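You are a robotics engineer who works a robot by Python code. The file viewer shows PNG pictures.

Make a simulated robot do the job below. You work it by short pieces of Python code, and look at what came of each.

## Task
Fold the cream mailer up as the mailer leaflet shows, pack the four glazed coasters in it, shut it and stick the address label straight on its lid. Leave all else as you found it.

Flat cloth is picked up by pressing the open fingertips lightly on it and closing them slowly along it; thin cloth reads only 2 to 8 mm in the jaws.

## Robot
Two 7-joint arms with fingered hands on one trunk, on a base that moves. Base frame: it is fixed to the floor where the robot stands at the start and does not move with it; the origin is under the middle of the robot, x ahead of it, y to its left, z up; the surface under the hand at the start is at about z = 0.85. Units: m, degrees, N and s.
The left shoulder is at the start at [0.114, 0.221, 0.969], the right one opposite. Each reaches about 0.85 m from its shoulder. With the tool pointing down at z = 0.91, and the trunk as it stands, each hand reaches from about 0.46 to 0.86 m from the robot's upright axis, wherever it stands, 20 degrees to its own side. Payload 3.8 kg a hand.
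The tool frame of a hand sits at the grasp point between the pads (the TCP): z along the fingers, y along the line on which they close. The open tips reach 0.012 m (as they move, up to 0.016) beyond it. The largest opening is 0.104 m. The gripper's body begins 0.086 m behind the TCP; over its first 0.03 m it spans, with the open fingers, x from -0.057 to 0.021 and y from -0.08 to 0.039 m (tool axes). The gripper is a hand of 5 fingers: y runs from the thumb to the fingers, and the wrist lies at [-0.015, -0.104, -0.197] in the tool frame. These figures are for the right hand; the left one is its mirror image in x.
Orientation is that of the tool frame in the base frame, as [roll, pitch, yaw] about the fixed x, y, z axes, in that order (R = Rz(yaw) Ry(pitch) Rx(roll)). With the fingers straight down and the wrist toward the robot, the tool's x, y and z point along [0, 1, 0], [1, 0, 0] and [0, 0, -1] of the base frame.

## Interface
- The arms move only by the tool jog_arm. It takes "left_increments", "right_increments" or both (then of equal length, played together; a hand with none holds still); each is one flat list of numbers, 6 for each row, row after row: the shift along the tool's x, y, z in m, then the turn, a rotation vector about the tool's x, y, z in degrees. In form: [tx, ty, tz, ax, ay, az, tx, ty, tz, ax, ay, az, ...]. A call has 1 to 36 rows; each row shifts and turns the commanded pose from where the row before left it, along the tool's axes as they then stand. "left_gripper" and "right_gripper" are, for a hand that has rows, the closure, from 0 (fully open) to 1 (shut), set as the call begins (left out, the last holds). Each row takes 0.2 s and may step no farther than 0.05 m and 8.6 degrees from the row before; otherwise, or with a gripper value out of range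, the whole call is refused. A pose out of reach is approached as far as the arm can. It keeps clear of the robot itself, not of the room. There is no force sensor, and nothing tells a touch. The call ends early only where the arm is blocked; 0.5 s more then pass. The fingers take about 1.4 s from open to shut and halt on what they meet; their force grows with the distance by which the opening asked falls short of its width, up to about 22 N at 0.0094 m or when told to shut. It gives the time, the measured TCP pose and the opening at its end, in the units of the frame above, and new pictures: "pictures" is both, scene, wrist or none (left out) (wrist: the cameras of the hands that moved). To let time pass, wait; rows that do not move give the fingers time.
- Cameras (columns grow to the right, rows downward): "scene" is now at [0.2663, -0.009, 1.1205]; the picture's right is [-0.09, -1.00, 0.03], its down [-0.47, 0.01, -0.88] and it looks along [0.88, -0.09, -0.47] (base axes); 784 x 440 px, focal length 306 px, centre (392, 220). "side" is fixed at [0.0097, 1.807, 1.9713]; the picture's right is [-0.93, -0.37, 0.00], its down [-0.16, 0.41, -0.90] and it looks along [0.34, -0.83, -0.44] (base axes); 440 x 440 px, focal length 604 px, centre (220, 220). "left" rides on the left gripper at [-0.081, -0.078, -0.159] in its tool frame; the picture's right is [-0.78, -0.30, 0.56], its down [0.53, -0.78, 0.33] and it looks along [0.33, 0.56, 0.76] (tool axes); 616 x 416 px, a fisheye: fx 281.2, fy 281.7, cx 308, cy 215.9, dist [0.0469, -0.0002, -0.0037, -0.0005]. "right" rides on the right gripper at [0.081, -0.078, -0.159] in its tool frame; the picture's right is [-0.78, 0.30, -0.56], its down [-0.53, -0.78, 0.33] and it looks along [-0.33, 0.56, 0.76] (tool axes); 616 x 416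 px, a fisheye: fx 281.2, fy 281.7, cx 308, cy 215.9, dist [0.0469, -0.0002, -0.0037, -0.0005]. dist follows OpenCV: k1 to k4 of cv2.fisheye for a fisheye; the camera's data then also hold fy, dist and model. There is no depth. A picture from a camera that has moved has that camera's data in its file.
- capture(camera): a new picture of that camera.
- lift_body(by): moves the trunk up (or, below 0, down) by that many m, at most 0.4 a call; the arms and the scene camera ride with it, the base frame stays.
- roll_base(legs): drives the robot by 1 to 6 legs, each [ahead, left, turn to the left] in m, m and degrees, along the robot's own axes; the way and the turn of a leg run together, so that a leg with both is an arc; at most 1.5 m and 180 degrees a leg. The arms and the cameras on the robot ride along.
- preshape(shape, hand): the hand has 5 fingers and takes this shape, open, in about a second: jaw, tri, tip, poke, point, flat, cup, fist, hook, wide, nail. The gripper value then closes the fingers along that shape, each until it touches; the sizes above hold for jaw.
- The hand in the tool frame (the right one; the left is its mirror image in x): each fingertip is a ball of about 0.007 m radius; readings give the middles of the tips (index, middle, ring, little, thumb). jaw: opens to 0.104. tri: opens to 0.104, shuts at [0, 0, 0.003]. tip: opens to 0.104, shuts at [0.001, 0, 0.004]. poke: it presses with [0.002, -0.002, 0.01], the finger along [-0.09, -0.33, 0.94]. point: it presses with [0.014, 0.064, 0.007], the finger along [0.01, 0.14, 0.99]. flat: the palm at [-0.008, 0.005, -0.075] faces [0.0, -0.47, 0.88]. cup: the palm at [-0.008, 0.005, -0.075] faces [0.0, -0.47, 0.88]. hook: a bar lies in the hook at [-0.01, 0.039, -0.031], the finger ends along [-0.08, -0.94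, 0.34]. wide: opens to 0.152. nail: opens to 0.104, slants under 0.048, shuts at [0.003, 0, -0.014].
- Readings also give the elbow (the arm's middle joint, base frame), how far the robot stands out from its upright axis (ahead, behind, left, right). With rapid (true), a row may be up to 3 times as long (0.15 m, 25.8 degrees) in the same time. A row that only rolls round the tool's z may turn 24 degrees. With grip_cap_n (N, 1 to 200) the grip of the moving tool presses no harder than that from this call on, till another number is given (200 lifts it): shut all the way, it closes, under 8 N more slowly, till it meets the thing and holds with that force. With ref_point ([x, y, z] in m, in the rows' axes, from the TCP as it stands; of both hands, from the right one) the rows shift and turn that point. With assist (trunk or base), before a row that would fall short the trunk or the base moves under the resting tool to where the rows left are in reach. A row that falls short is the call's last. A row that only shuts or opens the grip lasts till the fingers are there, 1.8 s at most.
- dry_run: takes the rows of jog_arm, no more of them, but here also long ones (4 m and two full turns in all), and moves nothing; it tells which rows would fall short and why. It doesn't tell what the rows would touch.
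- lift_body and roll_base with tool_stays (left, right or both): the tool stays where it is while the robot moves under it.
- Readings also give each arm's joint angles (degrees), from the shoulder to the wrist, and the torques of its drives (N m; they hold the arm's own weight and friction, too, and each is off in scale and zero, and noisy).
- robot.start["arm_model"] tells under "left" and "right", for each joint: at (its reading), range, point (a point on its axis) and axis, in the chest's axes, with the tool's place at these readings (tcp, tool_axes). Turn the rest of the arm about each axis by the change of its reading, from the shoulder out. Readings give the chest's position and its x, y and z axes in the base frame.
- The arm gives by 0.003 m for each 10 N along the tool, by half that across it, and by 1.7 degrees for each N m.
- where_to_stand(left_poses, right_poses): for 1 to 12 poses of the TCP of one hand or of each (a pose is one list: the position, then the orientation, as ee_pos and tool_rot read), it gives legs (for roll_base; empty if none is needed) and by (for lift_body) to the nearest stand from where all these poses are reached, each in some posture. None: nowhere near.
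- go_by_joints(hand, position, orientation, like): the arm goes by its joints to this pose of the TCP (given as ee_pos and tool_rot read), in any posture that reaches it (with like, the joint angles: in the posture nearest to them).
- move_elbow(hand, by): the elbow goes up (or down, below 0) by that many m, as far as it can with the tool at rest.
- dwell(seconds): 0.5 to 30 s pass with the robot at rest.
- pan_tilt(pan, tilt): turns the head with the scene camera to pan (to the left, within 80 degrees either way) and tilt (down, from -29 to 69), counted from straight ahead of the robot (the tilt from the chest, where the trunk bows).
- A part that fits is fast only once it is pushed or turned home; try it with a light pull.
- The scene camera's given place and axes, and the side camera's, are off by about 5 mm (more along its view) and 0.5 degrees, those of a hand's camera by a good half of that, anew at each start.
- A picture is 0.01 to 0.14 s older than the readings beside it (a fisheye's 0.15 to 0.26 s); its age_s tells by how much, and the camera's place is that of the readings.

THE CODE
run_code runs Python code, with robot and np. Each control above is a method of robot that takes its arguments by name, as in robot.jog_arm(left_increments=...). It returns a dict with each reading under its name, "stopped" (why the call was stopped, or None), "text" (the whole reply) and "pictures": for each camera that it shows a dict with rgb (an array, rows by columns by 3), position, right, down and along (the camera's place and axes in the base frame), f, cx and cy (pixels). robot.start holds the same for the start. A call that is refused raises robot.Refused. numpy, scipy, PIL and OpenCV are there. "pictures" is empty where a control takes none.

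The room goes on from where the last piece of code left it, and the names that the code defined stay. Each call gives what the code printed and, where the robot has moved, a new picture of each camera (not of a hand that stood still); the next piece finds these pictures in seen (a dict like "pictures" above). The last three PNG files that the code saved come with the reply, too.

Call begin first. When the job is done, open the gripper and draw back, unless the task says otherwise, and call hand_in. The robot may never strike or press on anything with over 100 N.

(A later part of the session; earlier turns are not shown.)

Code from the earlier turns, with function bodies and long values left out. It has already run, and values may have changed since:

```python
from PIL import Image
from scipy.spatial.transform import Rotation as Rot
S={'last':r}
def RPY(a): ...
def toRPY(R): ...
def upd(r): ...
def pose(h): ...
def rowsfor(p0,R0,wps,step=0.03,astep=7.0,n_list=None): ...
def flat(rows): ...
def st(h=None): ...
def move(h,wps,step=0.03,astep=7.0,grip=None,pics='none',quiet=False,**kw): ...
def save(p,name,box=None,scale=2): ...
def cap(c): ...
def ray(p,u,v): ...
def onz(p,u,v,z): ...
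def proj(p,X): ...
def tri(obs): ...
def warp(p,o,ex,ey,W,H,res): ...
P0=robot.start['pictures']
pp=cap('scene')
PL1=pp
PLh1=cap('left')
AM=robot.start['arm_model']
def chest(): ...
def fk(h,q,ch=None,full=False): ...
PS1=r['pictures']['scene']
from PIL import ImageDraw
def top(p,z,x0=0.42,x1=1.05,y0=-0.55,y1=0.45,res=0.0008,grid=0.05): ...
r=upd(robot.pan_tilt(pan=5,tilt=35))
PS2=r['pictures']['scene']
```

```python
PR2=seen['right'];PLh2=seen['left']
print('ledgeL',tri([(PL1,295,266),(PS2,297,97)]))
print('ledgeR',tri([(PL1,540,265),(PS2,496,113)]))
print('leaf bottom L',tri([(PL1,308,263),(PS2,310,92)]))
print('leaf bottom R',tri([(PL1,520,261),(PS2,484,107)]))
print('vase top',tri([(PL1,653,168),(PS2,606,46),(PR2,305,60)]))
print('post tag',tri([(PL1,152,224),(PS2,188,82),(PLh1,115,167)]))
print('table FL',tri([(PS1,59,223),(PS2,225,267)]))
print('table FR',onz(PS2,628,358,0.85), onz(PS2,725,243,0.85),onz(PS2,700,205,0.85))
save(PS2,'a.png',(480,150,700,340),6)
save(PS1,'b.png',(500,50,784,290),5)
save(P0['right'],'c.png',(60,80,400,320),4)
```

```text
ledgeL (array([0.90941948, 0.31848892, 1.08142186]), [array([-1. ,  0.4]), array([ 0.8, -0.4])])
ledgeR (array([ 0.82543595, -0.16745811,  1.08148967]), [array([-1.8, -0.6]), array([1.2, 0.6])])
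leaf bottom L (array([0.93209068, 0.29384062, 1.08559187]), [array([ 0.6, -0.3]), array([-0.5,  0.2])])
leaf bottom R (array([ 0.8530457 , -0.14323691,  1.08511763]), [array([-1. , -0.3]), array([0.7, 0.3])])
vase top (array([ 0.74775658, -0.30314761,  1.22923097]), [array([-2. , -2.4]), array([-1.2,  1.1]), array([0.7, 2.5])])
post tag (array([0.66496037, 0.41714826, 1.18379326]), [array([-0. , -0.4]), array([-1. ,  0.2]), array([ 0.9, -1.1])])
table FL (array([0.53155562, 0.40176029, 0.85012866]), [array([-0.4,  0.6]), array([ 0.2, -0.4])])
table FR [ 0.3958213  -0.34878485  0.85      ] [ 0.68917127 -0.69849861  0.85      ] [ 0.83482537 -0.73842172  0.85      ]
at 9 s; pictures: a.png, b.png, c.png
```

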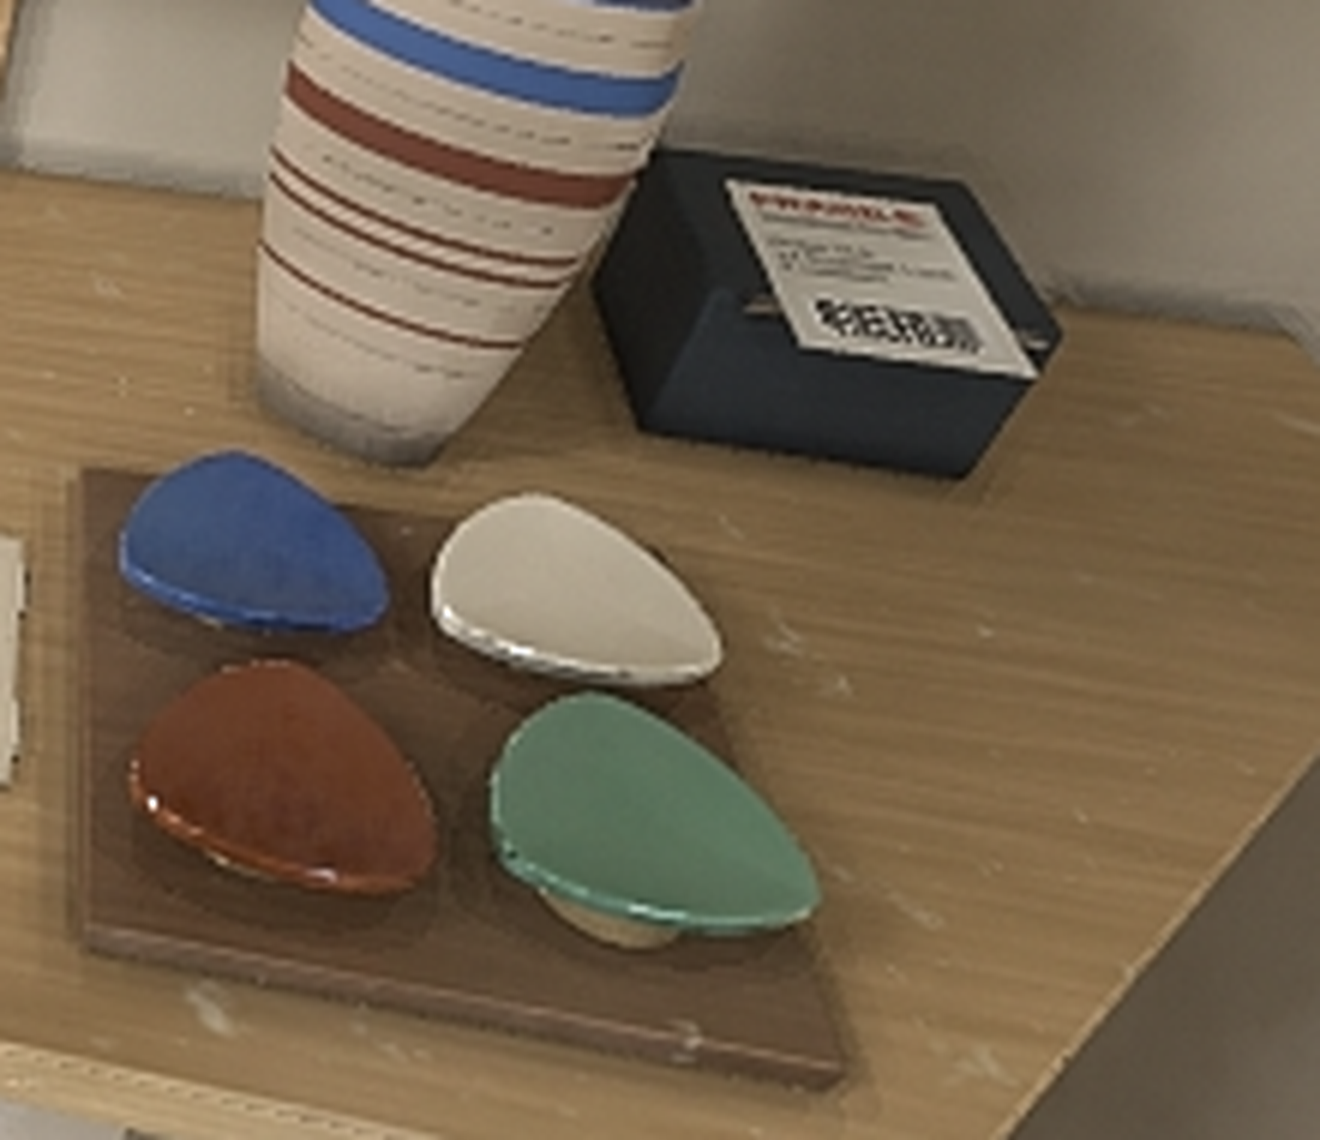

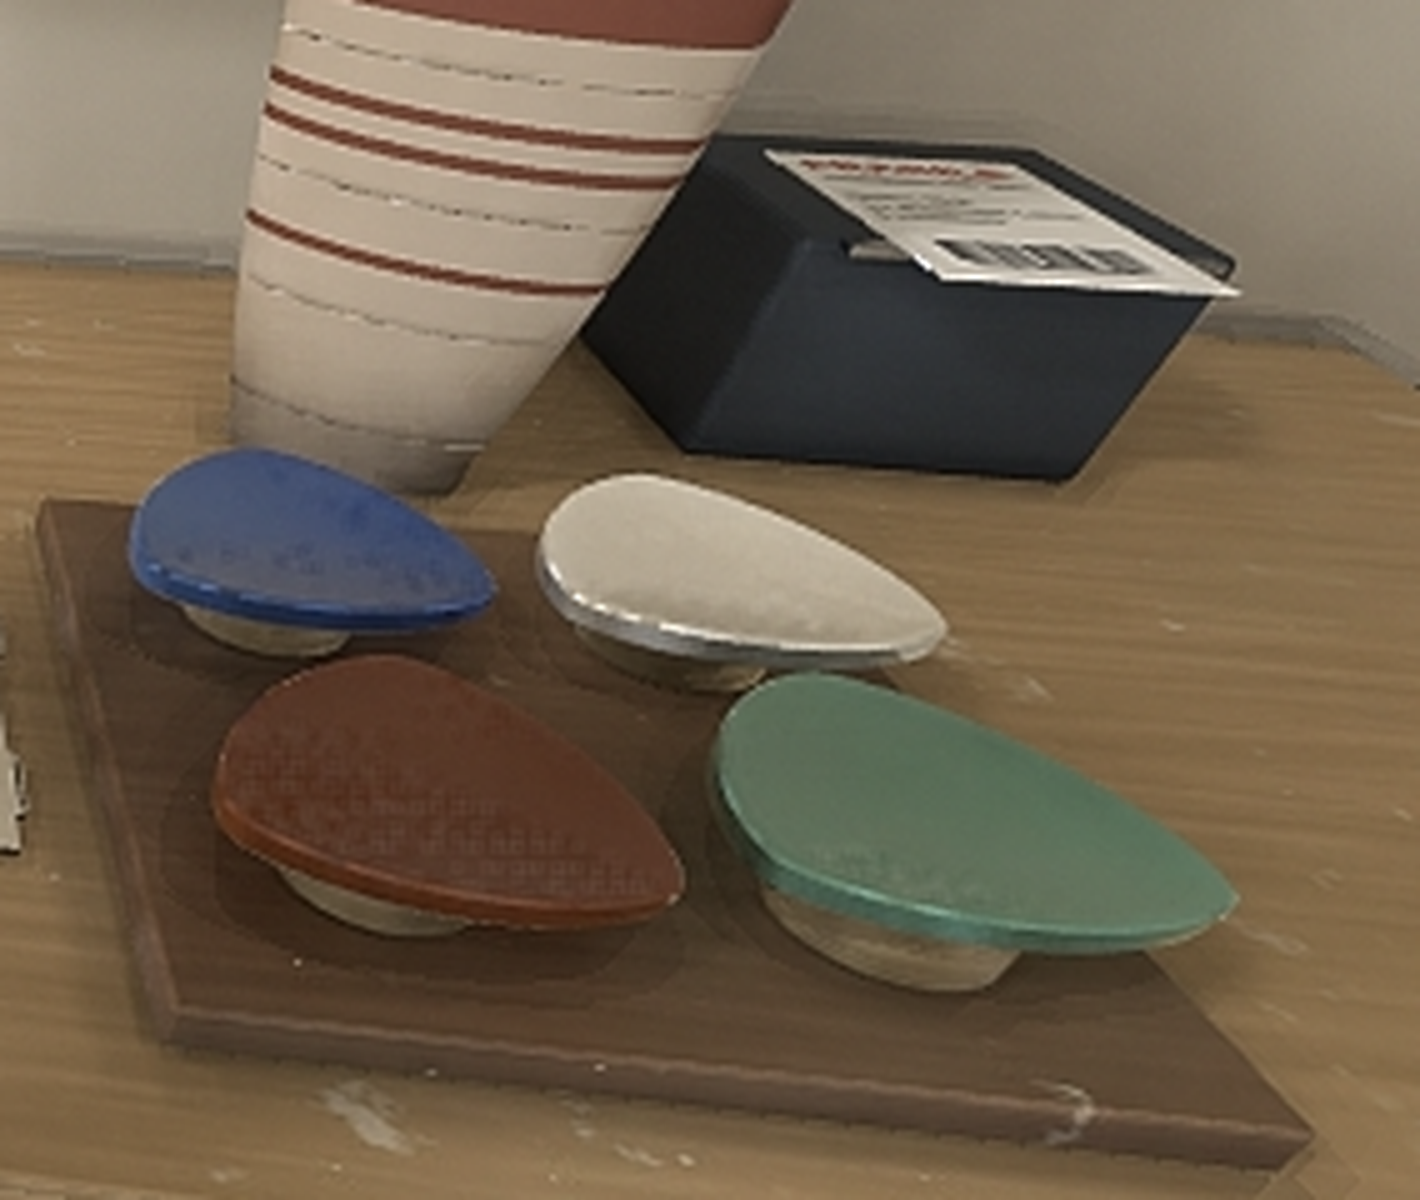

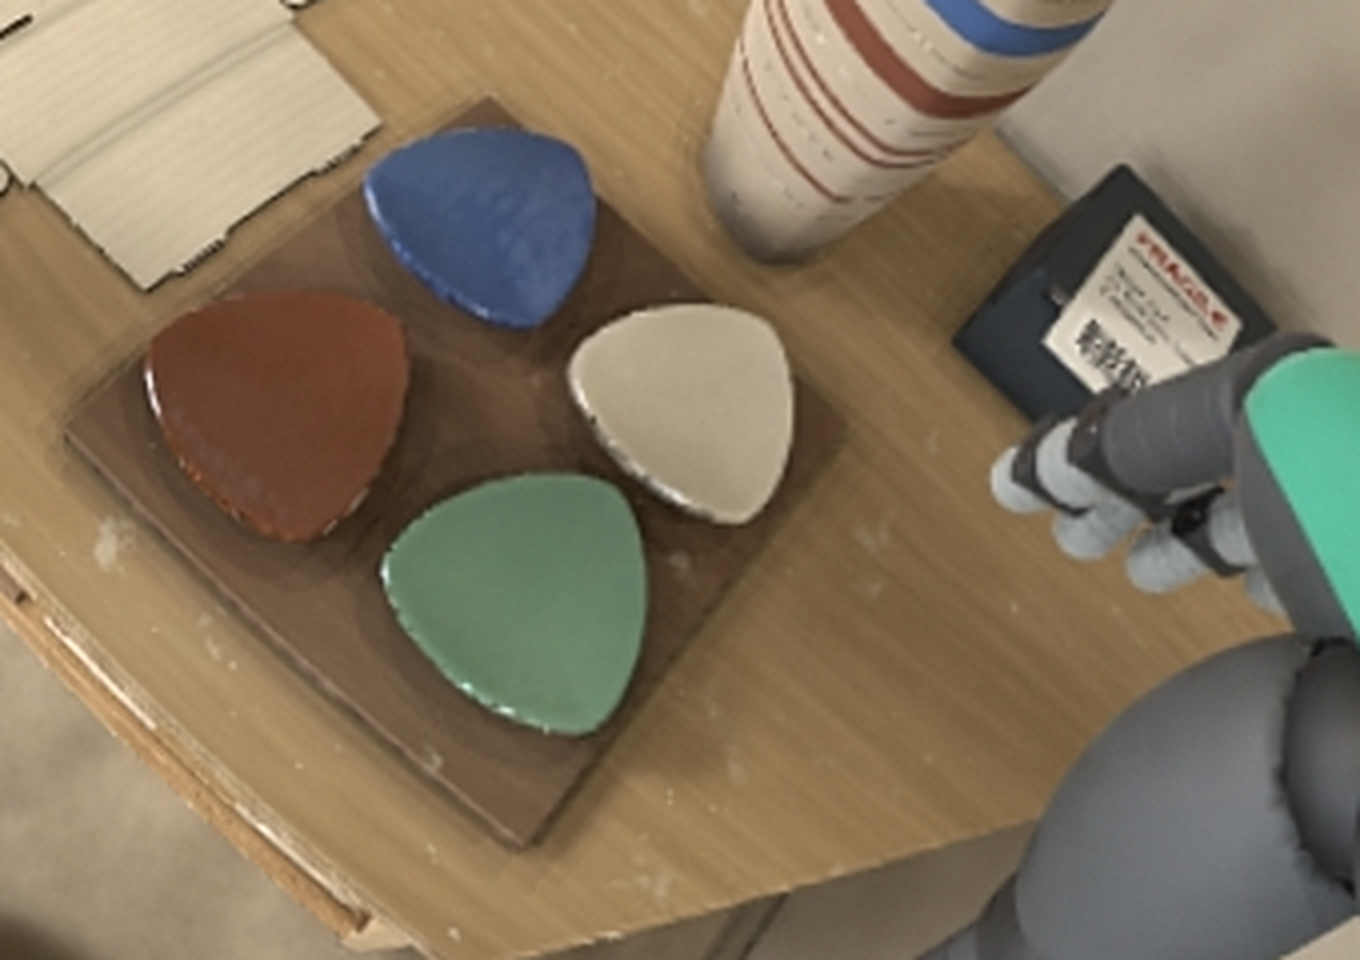

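```python
RD=np.array([[0,1,0],[1,0,0],[0,0,-1.]]).T
def Rx(a): return Rot.from_euler('x',a,degrees=True).as_matrix()
def Ry(a): return Rot.from_euler('y',a,degrees=True).as_matrix()
def Rz(a): return Rot.from_euler('z',a,degrees=True).as_matrix()
def dry(h,wps,**kw):
    p0,R0=pose(h); rows,_=rowsfor(p0,R0,wps,0.14,24)
    r=robot.dry_run(**{h+'_increments':flat(rows)},**kw); print(r['text'][:900]); return r
R=Rz(-15)@Ry(-50)@RD
camL=np.array([-0.081,-0.078,-0.159]); camR=np.array([0.081,-0.078,-0.159])
p=np.array([0.60,0.13,1.25])-R@camL
print(p,R@[0.33,0.56,0.76],R@[-0.78,-0.3,0.56])
dry('left',[(p,R)])
```

```text
[0.78704418 0.16373903 1.20754824] [ 0.99546198  0.07490791 -0.0595337 ] [ 0.02622318 -0.8145419  -0.58977439]
every row is in reach
left fingertips at the last pose, as now bent (base frame): [[0.823, 0.148, 1.251], [0.829, 0.164, 1.251], [0.831, 0.181, 1.254], [0.819, 0.2, 1.264], [0.751, 0.173, 1.162]]
at 9 s; pictures: scene, side
```

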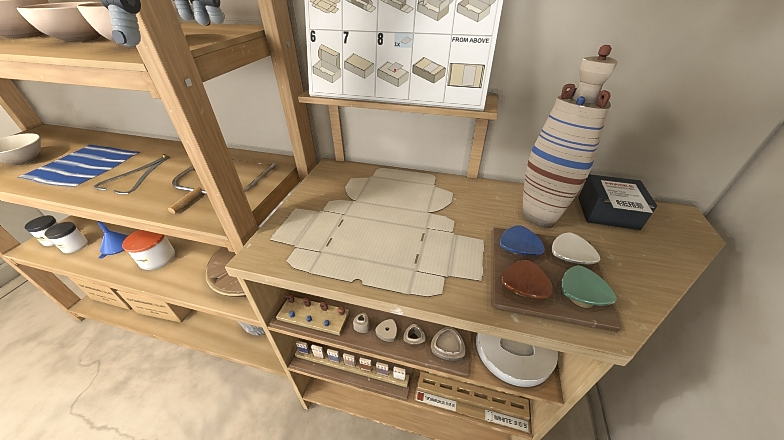

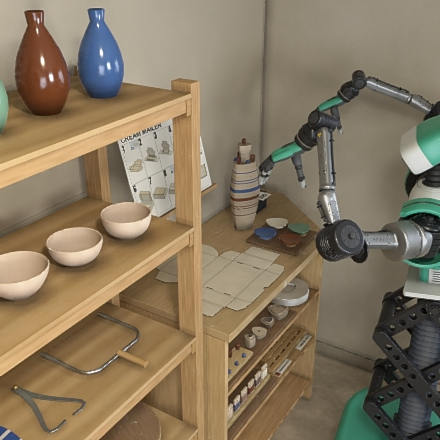

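```python
move('left',[([0.6,0.17,1.25],R),(p,R)])
pl=cap('left'); PLF=pl
bl=np.array([0.932,0.294,1.085]);br=np.array([0.853,-0.143,1.085])
tl=tri([(PL1,320,136),(PLh1,0,0)])[0]
ex=(br-bl)/np.linalg.norm(br-bl); nh=np.array([-ex[1],ex[0],0]); 
up=np.cos(np.radians(14))*np.array([0,0,1])+np.sin(np.radians(14))*nh
Image.fromarray(warp(pl,bl+up*0.34-ex*0.01,ex,-up,1560,1160,0.0003)).save('a.png')
st('left')
```

```text
left err mm [ 1.6 -2.2  0.7] ang 0.4 w 0.1039 q [83.5, 33.1, -59.4, 67.3, 37.7, -25.0, 31.1]
left pos [0.7886, 0.1615, 1.2082] rot [130.1, -0.4, 75.0] w 0.1039 jaw q [83.5, 33.1, -59.4, 67.3, 37.7, -25.0, 31.1] elb [0.2901, 0.3581, 1.1636]
at 12 s; pictures: scene, left, side, a.png
```

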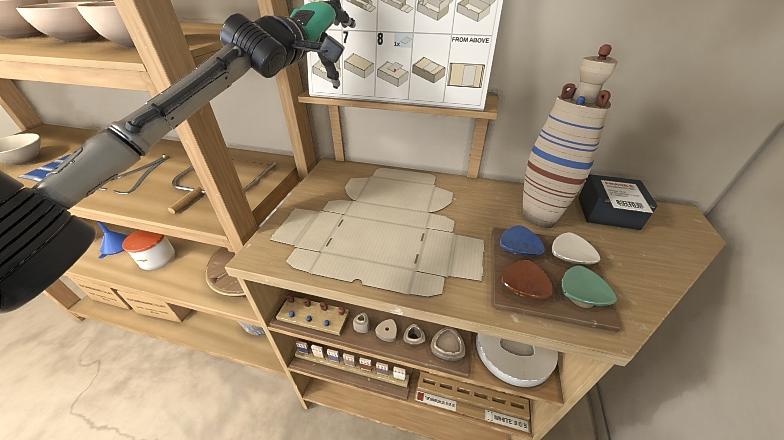

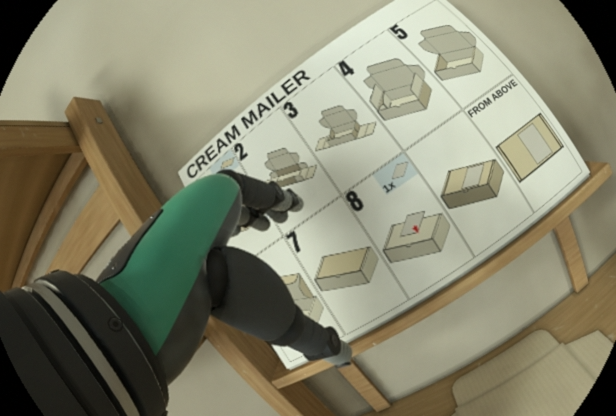

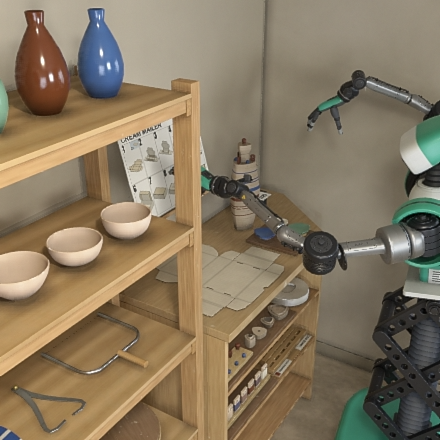

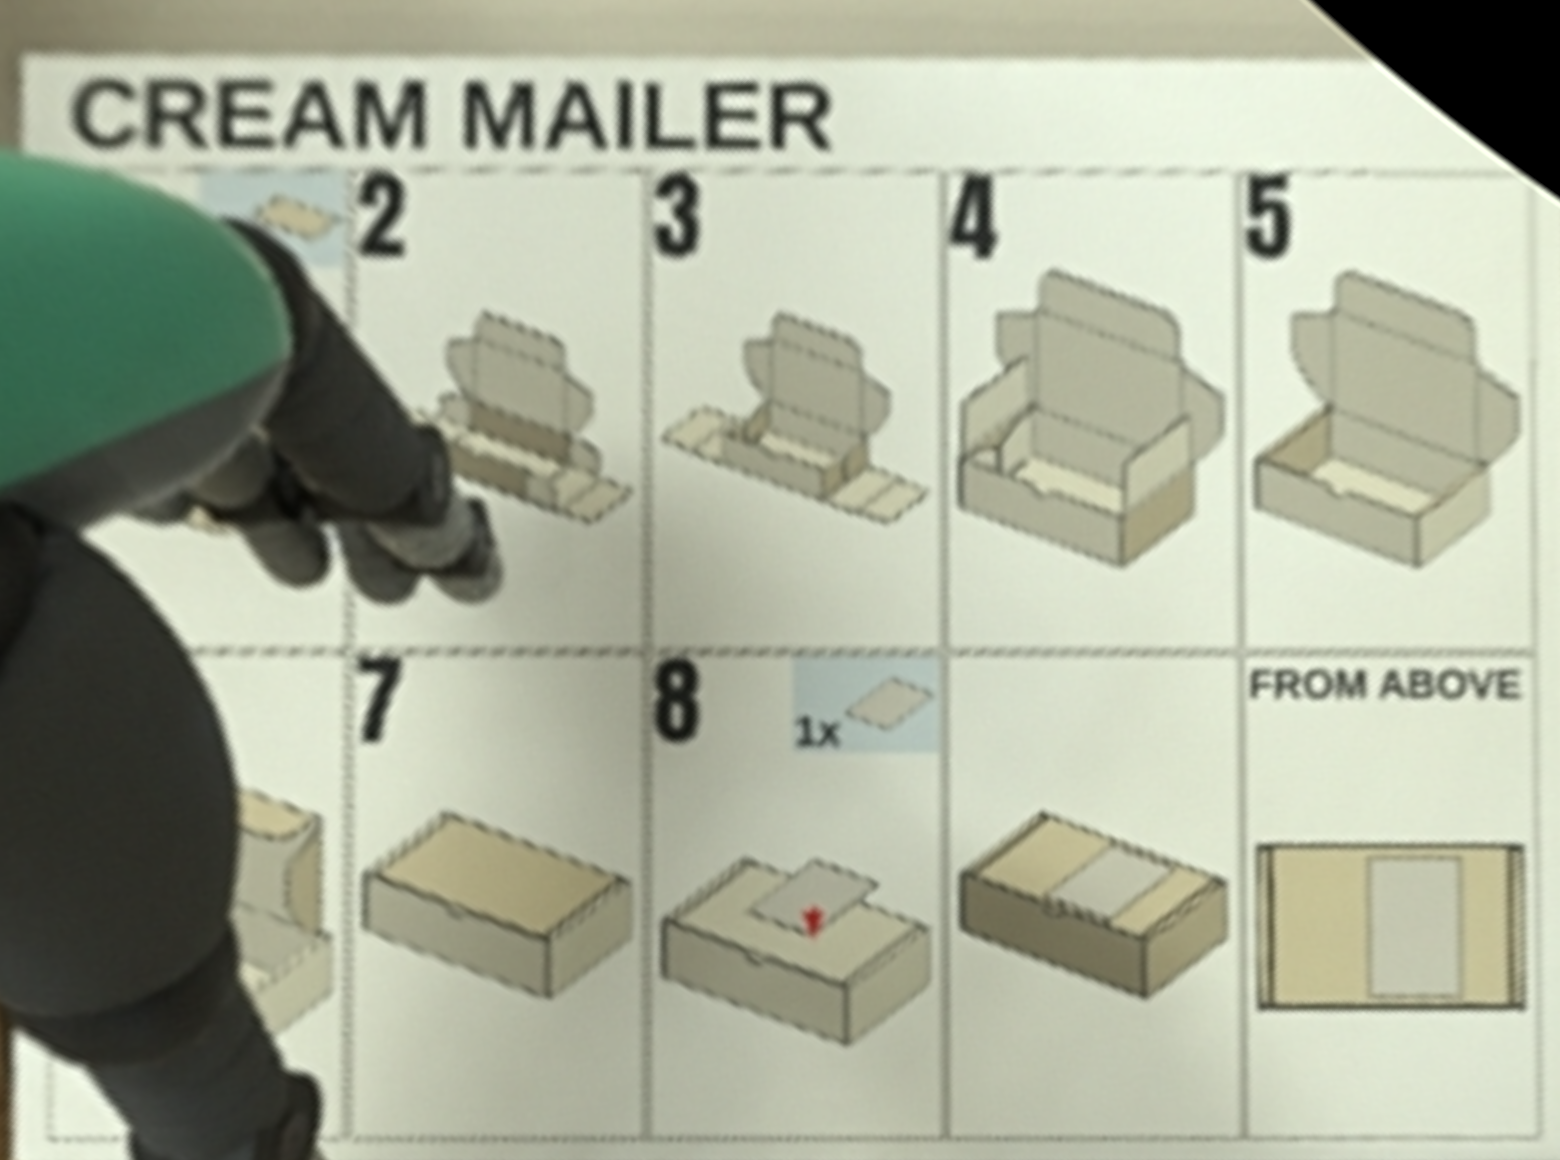

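```python
move('left',[([0.6,0.17,1.22],R),([0.47,0.17,1.12],Rz(-20)@Ry(-15)@RD)])
move('right',[([0.47,-0.3,1.15],Rz(10)@Ry(-15)@RD)])
r=upd(robot.roll_base(legs=[[0.097,0.162,0],[0,0,-10.1]])); print(r['text'])
PSI=-10.2; RT=Rz(PSI); OT=np.array([0.640,0.093,0.85])
def W(u,v=None,w=None):
    x=np.array(u,float) if v is None else np.array([u,v,w],float)
    return OT+x@RT.T
def T(X): return (np.asarray(X,float)-OT)@RT
print(T([*S['robot x, y, heading'][:2],0]))
```

```text
left err mm [-4.6  1.6  1. ] ang 0.6 w 0.1039 q [73.6, 72.3, -50.4, 132.7, 65.8, -67.0, 41.0]
right err mm [-0.6 -2.7  1.2] ang 0.3 w 0.1036 q [16.8, 86.2, 11.5, 127.0, 76.1, -64.7, 30.3]
t: 19.0
left_ee_pos: [0.5853, 0.2472, 1.1219]
left_tool_rot: [164.8, 0.3, 60.0]
left_width: 0.1039
left_shape: jaw
left_fingertips: [[-0.0064, 0.0579, 0.0031], [0.0099, 0.0593, 0.0039], [0.028, 0.06, -0.0003], [0.0434, 0.0572, -0.0184], [-0.0005, -0.0592, 0.0022]]
left_joint angles: [73.7, 72.2, -50.3, 132.6, 65.8, -67.2, 40.9]
left_joint torques: [8.64, 2.99, 6.83, -0.3, -0.57, 0.84, -0.01]
left_elbow: [0.3229, 0.6193, 1.1783]
right_ee_pos: [0.5072, -0.2201, 1.1513]
right_tool_rot: [164.8, 0.0, 90.0]
right_width: 0.1036
right_shape: jaw
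right_fingertips: [[0.0058, 0.0583, 0.003], [-0.0119, 0.0587, 0.003], [-0.029, 0.0591, 0.0006], [-0.0424, 0.0571, -0.0188], [0.0005, -0.0593, 0.0016]]
right_joint angles: [16.8, 86.2, 11.6, 126.8, 76.3, -64.7, 30.1]
right_joint torques: [7.73, 11.29, 6.71, -0.61, -0.29, 0.81, 0.01]
right_elbow: [0.0757, -0.3584, 1.1907]
trunk travel left (down, up): [-0.275, 0.182]
robot x, y, heading: [0.0965, 0.1609, -9.7]
stands out: [0.541, 0.386, 0.565, 0.582]
chest position: [0.0924, 0.1591, 1.2027]
chest axes: [[0.9812, -0.1718, -0.0879], [0.1725, 0.985, 0.0006], [0.0865, -0.0157, 0.9961]]
head pan, tilt: [4.9, 35.0]
[-0.54693437 -0.02941867 -0.85      ]
at 19 s; pictures: scene, right, left, side
```

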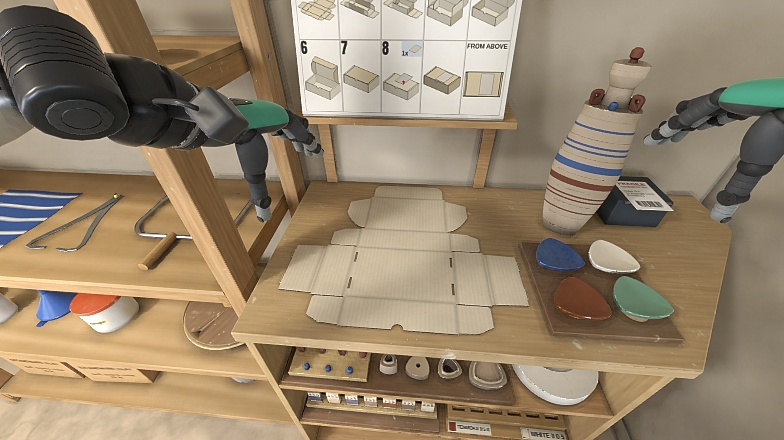

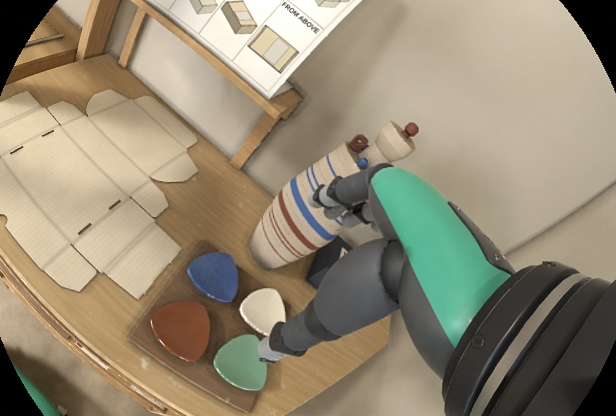

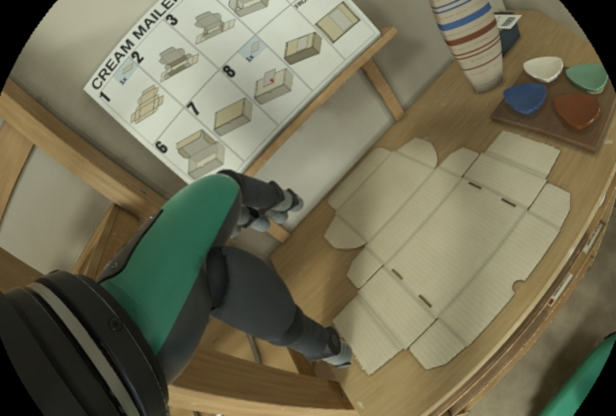

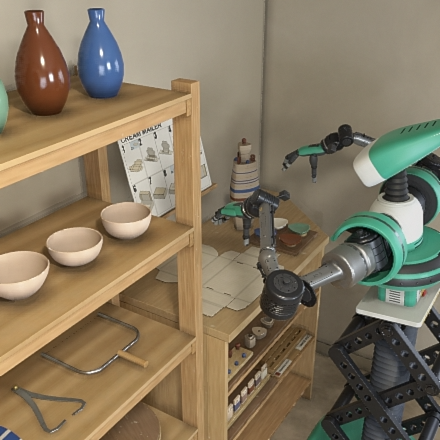

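```python
from scipy.optimize import least_squares
def ik(h,p,R,q0=None,ch=None,wreg=0.002):
    m=AM[h]; lo=np.array(m['range'])[:,0];hi=np.array(m['range'])[:,1]
    q0=np.clip(np.array(S[h+'_joint angles'] if q0 is None else q0,float),lo+.5,hi-.5)
    def f(q):
        P,RR=fk(h,q,ch); return np.r_[(P-p)*10,Rot.from_matrix(R.T@RR).as_rotvec()*2,wreg*np.radians(q-q0)]
    s=least_squares(f,q0,bounds=(lo,hi),x_scale=50)
    P,RR,pts,_=fk(h,s.x,ch,True)
    return s.x,np.linalg.norm(P-p),np.degrees(np.linalg.norm(Rot.from_matrix(R.T@RR).as_rotvec())),pts
def ori(yaw=0,pitch=0,roll=0):
    # table frame. pitch>0: fingers swing forward (toward tool y); roll about horizontal heading
    return Rz(yaw)@Ry(-pitch)@Rx(roll)@RD
def poseT(h):
    p,R=pose(h); return T(p),RT.T@R
def mv(h,*wps,**kw):
    return move(h,[(W(p),None if R is None else RT@R) for p,R in wps],**kw)
def dryT(h,*wps,**kw): return dry(h,[(W(p),None if R is None else RT@R) for p,R in wps],**kw)
def ikT(h,p,R,**kw):
    q,e,ea,pts=ik(h,W(p),RT@R,**kw); print(h,'q',np.round(q),'err',round(e*1000,1),round(ea,1),'elb',np.round(T(pts[3]),3),'wr',np.round(T(pts[5]),3)); return q
def tips(h):
    p,R=poseT(h); return p+np.array(S[h+'_fingertips'])@R.T
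def stT(h=None):
    for k in ([h] if h else ['left','right']):
        p,R=poseT(k); print(k,'T',np.round(p,4),'rpy',np.round(toRPY(R),1),'w',S[k+'_width'],S[k+'_shape'],'q',S[k+'_joint angles'],'elb',np.round(T(S[k+'_elbow']),3))
def shape(h,s): 
    r=upd(robot.preshape(shape=s,hand=h)); return r
def grip(h,g,n=1,**kw):
    r=upd(robot.jog_arm(**{h+'_increments':[0.0]*6*n,h+'_gripper':float(g)},**kw)); 
    if r['stopped']: print('STOPPED',r['stopped'])
    return r
stT()
mv('left',([-0.15,0.27,0.22],ori(-10,15)))
ikT('right',[-0.10,0.02,0.30],ori(75,0))
mv('right',([-0.10,-0.1,0.30],ori(45,5)),([-0.10,0.02,0.30],ori(80,0)))
r=upd(robot.pan_tilt(pan=3,tilt=20)); stT()
```

```text
left T [-0.0811  0.1421  0.2719] rpy [164.8   0.3  70.2] w 0.1039 jaw q [73.7, 72.2, -50.3, 132.6, 65.8, -67.2, 40.9] elb [-0.405  0.462  0.328]
right T [-0.0753 -0.3317  0.3013] rpy [164.8   0.  100.2] w 0.1036 jaw q [16.8, 86.2, 11.6, 126.8, 76.3, -64.7, 30.1] elb [-0.475 -0.544  0.341]
left err mm [1.5 2.4 0.9] ang 0.2 w 0.1039 q [66.0, 113.3, -56.9, 144.0, 71.7, -38.5, 38.8]
right q [ 76.  14. -42.  97.  76. -97.  -5.] err 0.0 0.0 elb [-0.23  -0.3    0.277] wr [-0.113 -0.085  0.497]
right err mm [-1.1  0.8  1.4] ang 0.2 w 0.1036 q [80.1, 16.6, -45.9, 95.5, 82.7, -93.4, -9.0]
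left T [-0.1486  0.2731  0.2208] rpy [1.65e+02 1.00e-01 7.99e+01] w 0.1039 jaw q [68.1, 112.8, -58.3, 144.0, 72.0, -39.6, 38.1] elb [-0.585  0.472  0.403]
right T [-0.1014  0.0208  0.3014] rpy [180.    0.2 169.9] w 0.1036 jaw q [80.0, 16.6, -45.8, 95.6, 82.7, -93.4, -8.9] elb [-0.228 -0.313  0.295]
at 26 s; pictures: scene, right, left, side
```

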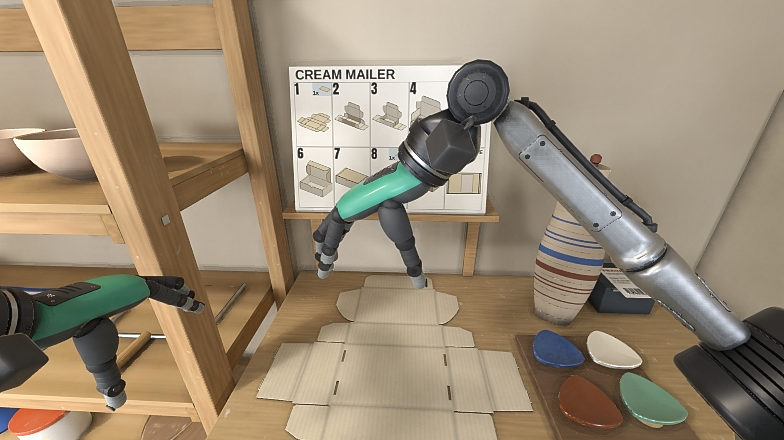

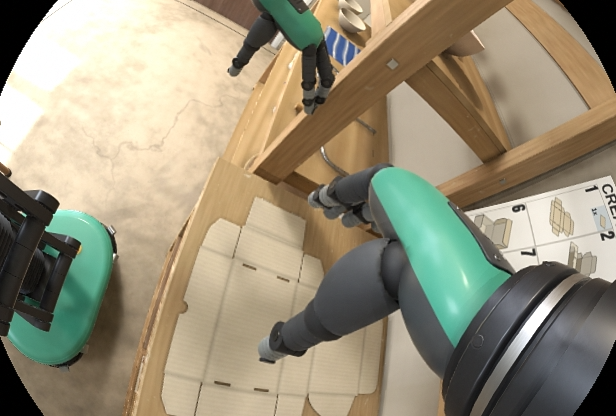

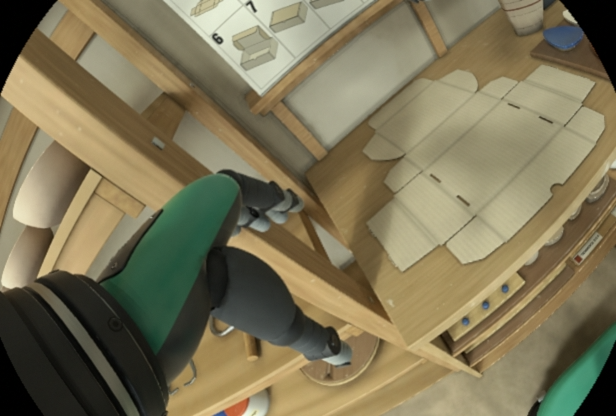

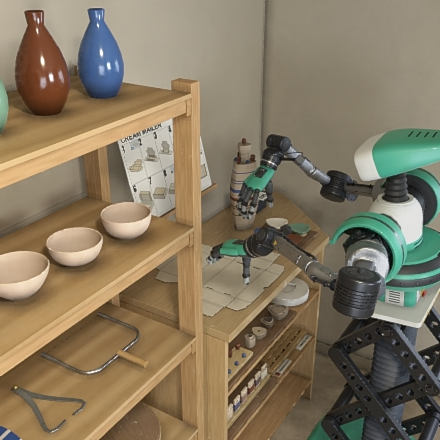

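```python
ikT('right',[-0.2,0.0,0.43],ori(90,0))
mv('right',([-0.2,0.0,0.43],ori(90,0)))
r=upd(robot.pan_tilt(pan=2,tilt=5))
def side(h,pic,x=0.0,res=0.0005,y0=-0.10,y1=0.12,z0=-0.14,z1=0.03,label=''):
    p,R=pose(h)
    im=Image.fromarray(warp(pic,p+R@[x,y1,z0],-R[:,1],R[:,2],int((y1-y0)/res),int((z1-z0)/res),res))
    d=ImageDraw.Draw(im)
    for y in np.arange(-0.1,0.121,0.02):
        for z in np.arange(-0.14,0.031,0.02):
            u=(y1-y)/res;v=(z-z0)/res; c=(255,0,0) if abs(y)+abs(z)>1e-6 else (0,255,0); d.line([u-2,v,u+2,v],fill=c);d.line([u,v-2,u,v+2],fill=c)
    d.text((3,3),label,fill=(255,255,0))
    return im
def sheet(ims,n):
    w,h=ims[0].size; o=Image.new('RGB',(w*n,h*((len(ims)+n-1)//n)))
    for i,im in enumerate(ims): o.paste(im,((i%n)*w,(i//n)*h))
    return o
ims=[];SH={}
for s,gs in [('jaw',[0,0.6,1]),('nail',[0.5,0.7,0.85,1]),('poke',[0]),('point',[0]),('flat',[0]),('tip',[0.5,1])]:
    shape('right',s)
    for g in gs:
        if g>0: grip('right',g)
        robot.dwell(seconds=0.5)
        pic=cap('scene'); SH[(s,g)]=(pic,S['right_fingertips'],pose('right'))
        print(s,g,S['right_width'],S['right_fingertips'])
        ims.append(side('right',pic,label=f'{s} {g}'))
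sheet(ims,4).save('a.png')
```

```text
right q [  94.   13.  -37.   98.   99. -105.   -1.] err 0.0 0.0 elb [-0.22  -0.301  0.365] wr [-0.185 -0.104  0.627]
right err mm [-1.5  0.6  0.3] ang 0.4 w 0.1036 q [98.0, 18.2, -42.3, 98.3, 104.9, -100.2, -2.1]
jaw 0 0.1036 [[0.0058, 0.0583, 0.003], [-0.0119, 0.0587, 0.003], [-0.029, 0.0591, 0.0006], [-0.0424, 0.0571, -0.0188], [0.0005, -0.0593, 0.0016]]
jaw 0.6 0.0425 [[0.0062, 0.0287, 0.0033], [-0.011, 0.0282, 0.0033], [-0.0276, 0.0288, -0.0004], [-0.0435, 0.0311, -0.0128], [0.0, -0.029, 0.0025]]
jaw 1 0.0 [[0.006, 0.0039, 0.0044], [-0.0111, 0.002, 0.0031], [-0.0276, 0.004, -0.0001], [-0.0415, 0.0059, -0.012], [-0.0004, -0.0048, 0.0017]]
nail 0.5 0.0547 [[0.0013, 0.0285, -0.0081], [-0.0084, -0.0039, -0.0502], [-0.0254, -0.0077, -0.0566], [-0.0356, -0.0091, -0.064], [0.0004, -0.0304, -0.0111]]
nail 0.7 0.0306 [[0.0019, 0.0226, -0.0142], [-0.0085, -0.0042, -0.0469], [-0.0247, -0.0072, -0.0552], [-0.0363, -0.0081, -0.0613], [0.0018, -0.0231, -0.0145]]
nail 0.85 0.0157 [[0.0031, 0.0138, -0.0142], [-0.0085, -0.0042, -0.0469], [-0.0247, -0.0072, -0.0552], [-0.0355, -0.0077, -0.0619], [0.0028, -0.0169, -0.0153]]
nail 1 0.0001 [[0.0046, 0.0048, -0.0122], [-0.0085, -0.0042, -0.0469], [-0.0243, -0.0071, -0.0559], [-0.0368, -0.0069, -0.0617], [0.0022, -0.0083, -0.0145]]
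poke 0 0.0001 [[0.0024, 0.0045, 0.004], [-0.0092, -0.0042, -0.0398], [-0.0247, -0.0058, -0.0502], [-0.0373, -0.0089, -0.0574], [0.0117, 0.0023, -0.039]]
point 0 0.0001 [[0.0132, 0.0657, -0.0003], [-0.0095, -0.0069, -0.0548], [-0.0247, -0.0105, -0.0565], [-0.0374, -0.0099, -0.0617], [0.0186, 0.0326, -0.0261]]
flat 0 0.0001 [[0.0122, 0.0945, -0.0232], [-0.0114, 0.1022, -0.0157], [-0.0318, 0.0881, -0.0137], [-0.0549, 0.0656, -0.0274], [0.0412, 0.0554, -0.0471]]
tip 0.5 0.0503 [[-0.0004, 0.0315, 0.0036], [-0.009, -0.0035, -0.0472], [-0.025, -0.0074, -0.0557], [-0.0358, -0.0087, -0.0619], [0.0001, -0.0339, 0.0019]]
tip 1 0.0003 [[0.0024, 0.0046, 0.0036], [-0.009, -0.0035, -0.0472], [-0.0249, -0.007, -0.0545], [-0.0369, -0.0077, -0.0608], [0.0007, -0.0077, 0.0048]]
at 55 s; pictures: scene, right, side, a.png
```

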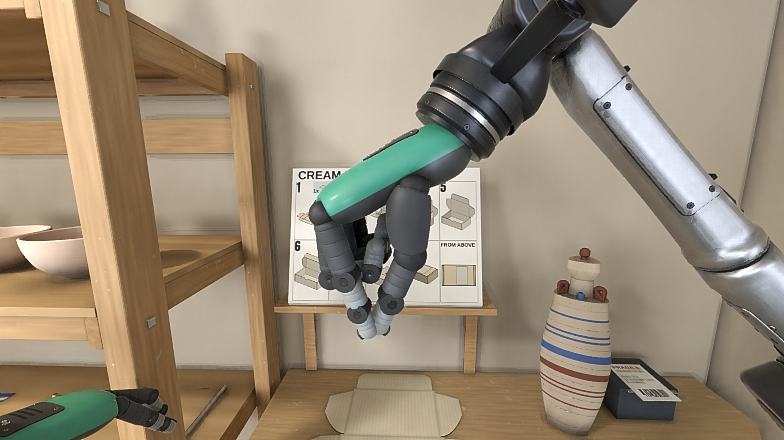

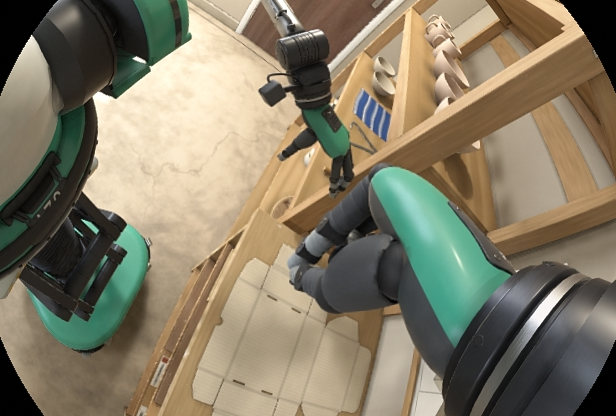

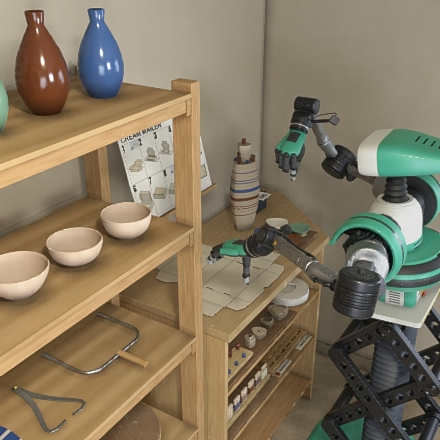

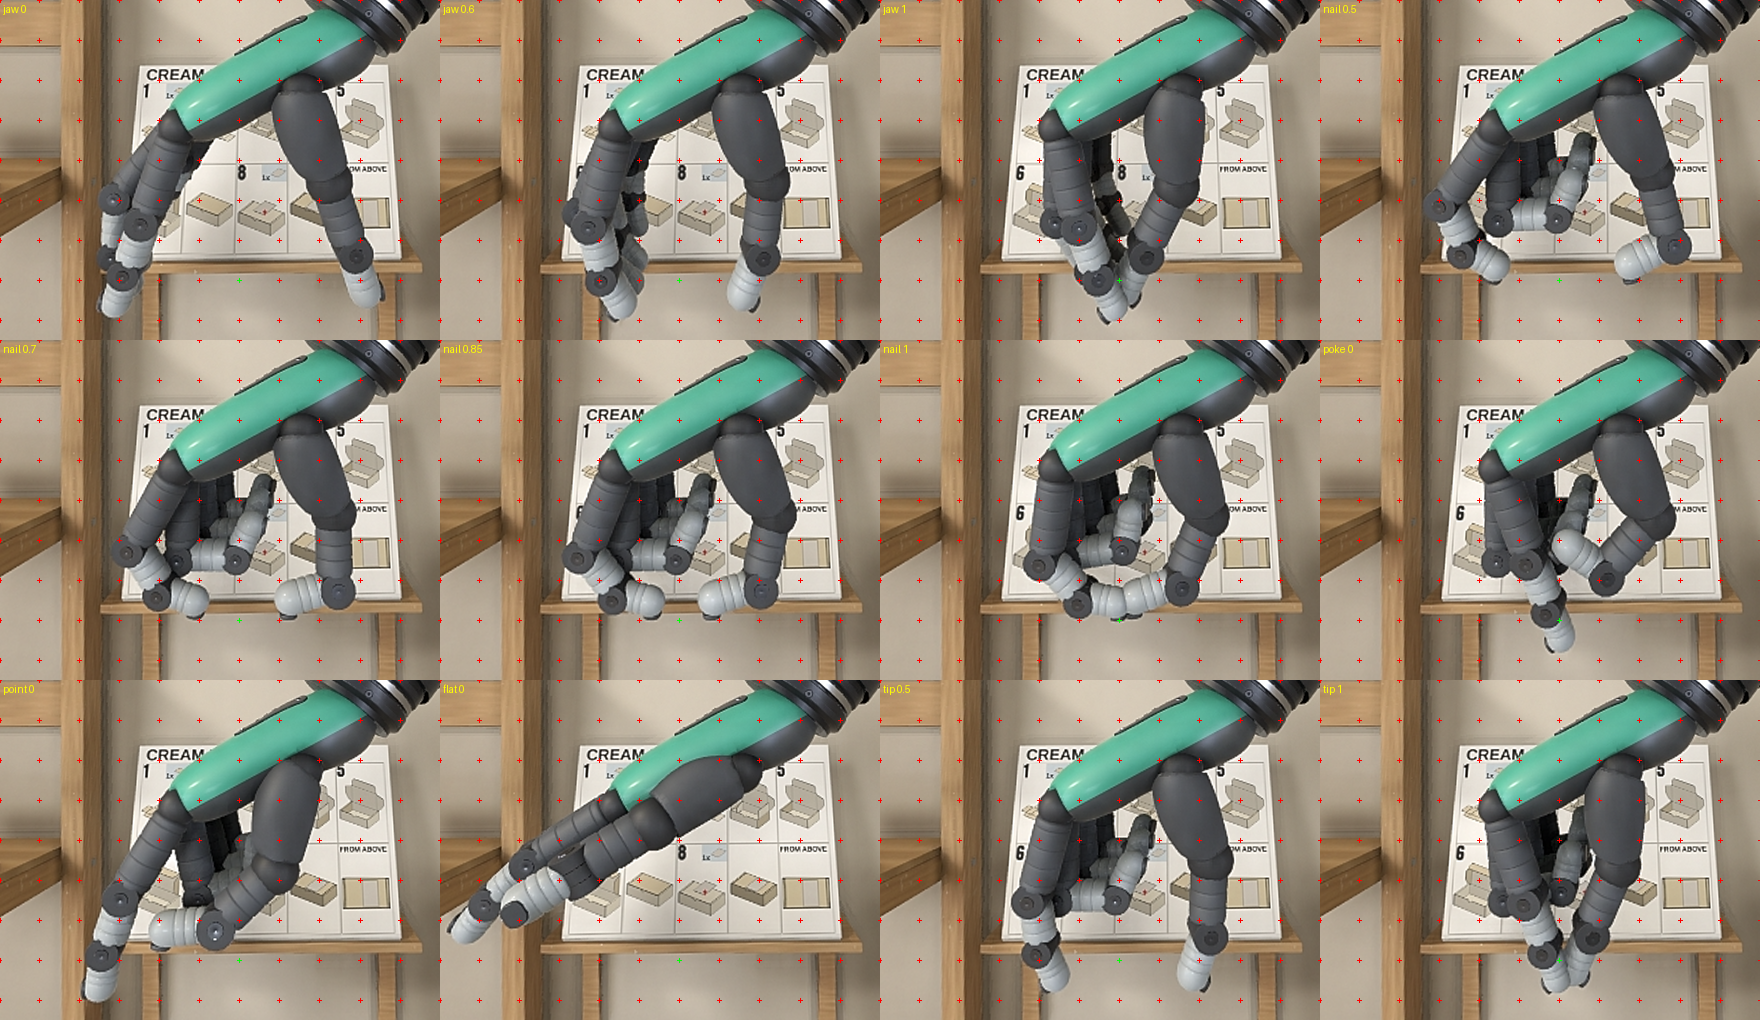

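```python
shape('right','jaw'); grip('right',0)
CAL=[]
def capc(c):
    robot.dwell(seconds=0.5); p=cap(c); p['name']=c; return p
for pos,o in [([-0.10,-0.03,0.25],ori(70,0)),([-0.02,-0.05,0.12],ori(70,0)),([0.0,-0.10,0.10],ori(35,0)),([0.02,-0.12,0.10],ori(0,0)),([0.06,-0.05,0.12],ori(10,25)),([-0.03,-0.15,0.15],ori(10,-10))]:
    mv('right',(pos,o)); CAL.append(capc('right'))
mv('right',([-0.10,-0.28,0.2],ori(10,10)))
for pan,tilt in [(0,45),(20,35),(-20,55)]:
    upd(robot.pan_tilt(pan=pan,tilt=tilt)); CAL.append(capc('scene'))
upd(robot.pan_tilt(pan=0,tilt=42))
for pos,o in [([-0.08,0.12,0.18],ori(-10,10)),([0.0,0.10,0.10],ori(0,0)),([0.0,0.08,0.10],ori(-35,0)),([-0.02,0.03,0.12],ori(-70,0)),([0.06,0.05,0.12],ori(-10,25)),([-0.03,0.15,0.15],ori(-10,-10))]:
    mv('left',(pos,o)); CAL.append(capc('left'))
mv('left',([-0.12,0.21,0.2],ori(-15,10)))
def topT(p,w=0.003,u0=-0.18,u1=0.34,v0=-0.30,v1=0.30,res=0.0005,grid=0.05):
    Wd=int(round((v1-v0)/res));H=int(round((u1-u0)/res))
    im=Image.fromarray(warp(p,W(u1,v1,w),-RT[:,1],-RT[:,0],Wd,H,res))
    if grid:
        d=ImageDraw.Draw(im)
        for x in np.arange(np.ceil(u0/grid-1e-9)*grid,u1,grid):
            for y in np.arange(np.ceil(v0/grid-1e-9)*grid,v1,grid):
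                a=(v1-y)/res;b=(u1-x)/res; d.line([a-3,b,a+3,b],fill=(255,0,0));d.line([a,b-3,a,b+3],fill=(255,0,0))
            d.text((2,(u1-x)/res),'%.2f'%x,fill=(0,0,255))
        for y in np.arange(np.ceil(v0/grid-1e-9)*grid,v1,grid): d.text(((v1-y)/res,2),'%.2f'%y,fill=(0,0,255))
    return im
sheet([topT(p,res=0.0018,grid=0) for p in CAL],5).save('a.png')
topT(CAL[6]).save('b.png')
```

```text
right err mm [ 0.7 -1.3 -1.6] ang 0.3 w 0.0944 q [76.3, 32.1, -51.8, 107.0, 82.9, -84.0, -2.2]
right err mm [ 2.  -1.6  0.9] ang 0.2 w 0.0944 q [66.1, 30.1, -56.0, 90.0, 77.3, -71.9, -21.4]
right err mm [-1.9  1.8  1.4] ang 0.5 w 0.0944 q [62.0, 38.1, -57.3, 101.3, 54.8, -69.4, 19.2]
right err mm [ 0.4  0.8 -1.7] ang 0.3 w 0.0944 q [61.7, 32.7, -58.1, 100.4, 33.7, -83.7, 53.8]
right err mm [-1.4 -0.6 -0.3] ang 0.4 w 0.0944 q [58.9, 29.9, -63.9, 102.3, 9.8, -64.4, 59.4]
right err mm [ 2.7 -2.3 -1.5] ang 0.5 w 0.0944 q [66.8, 40.1, -54.2, 105.5, 53.9, -90.9, 42.3]
right err mm [-3.2  1.3  3.2] ang 0.4 w 0.0944 q [50.0, 88.8, -38.8, 137.1, 61.9, -59.1, 45.8]
left err mm [-0.5  2.6  0.5] ang 0.2 w 0.1039 q [65.4, 63.3, -57.7, 133.4, 45.9, -75.3, 56.3]
left err mm [-0.5 -1.  -3.1] ang 0.0 w 0.1039 q [66.9, 43.3, -65.8, 106.7, 40.8, -79.0, 57.7]
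left err mm [-0.1 -1.   1.4] ang 0.3 w 0.1039 q [68.6, 45.7, -65.4, 101.3, 62.7, -62.6, 17.1]
left err mm [-1.2 -1.4  0.6] ang 0.3 w 0.1039 q [70.7, 38.2, -62.8, 92.2, 85.7, -67.4, -24.4]
left err mm [ 0.9  1.8 -1.4] ang 0.4 w 0.1039 q [55.8, 38.3, -59.6, 105.9, 13.9, -59.6, 55.9]
left err mm [-1.4  1.8  1. ] ang 0.5 w 0.1039 q [65.2, 48.7, -51.7, 107.4, 58.6, -87.7, 36.4]
left err mm [ 2.  -2.9 -0.5] ang 0.3 w 0.1039 q [48.8, 90.6, -38.3, 139.1, 64.6, -55.3, 42.5]
at 104 s; pictures: scene, right, left, side, a.png, b.png
```

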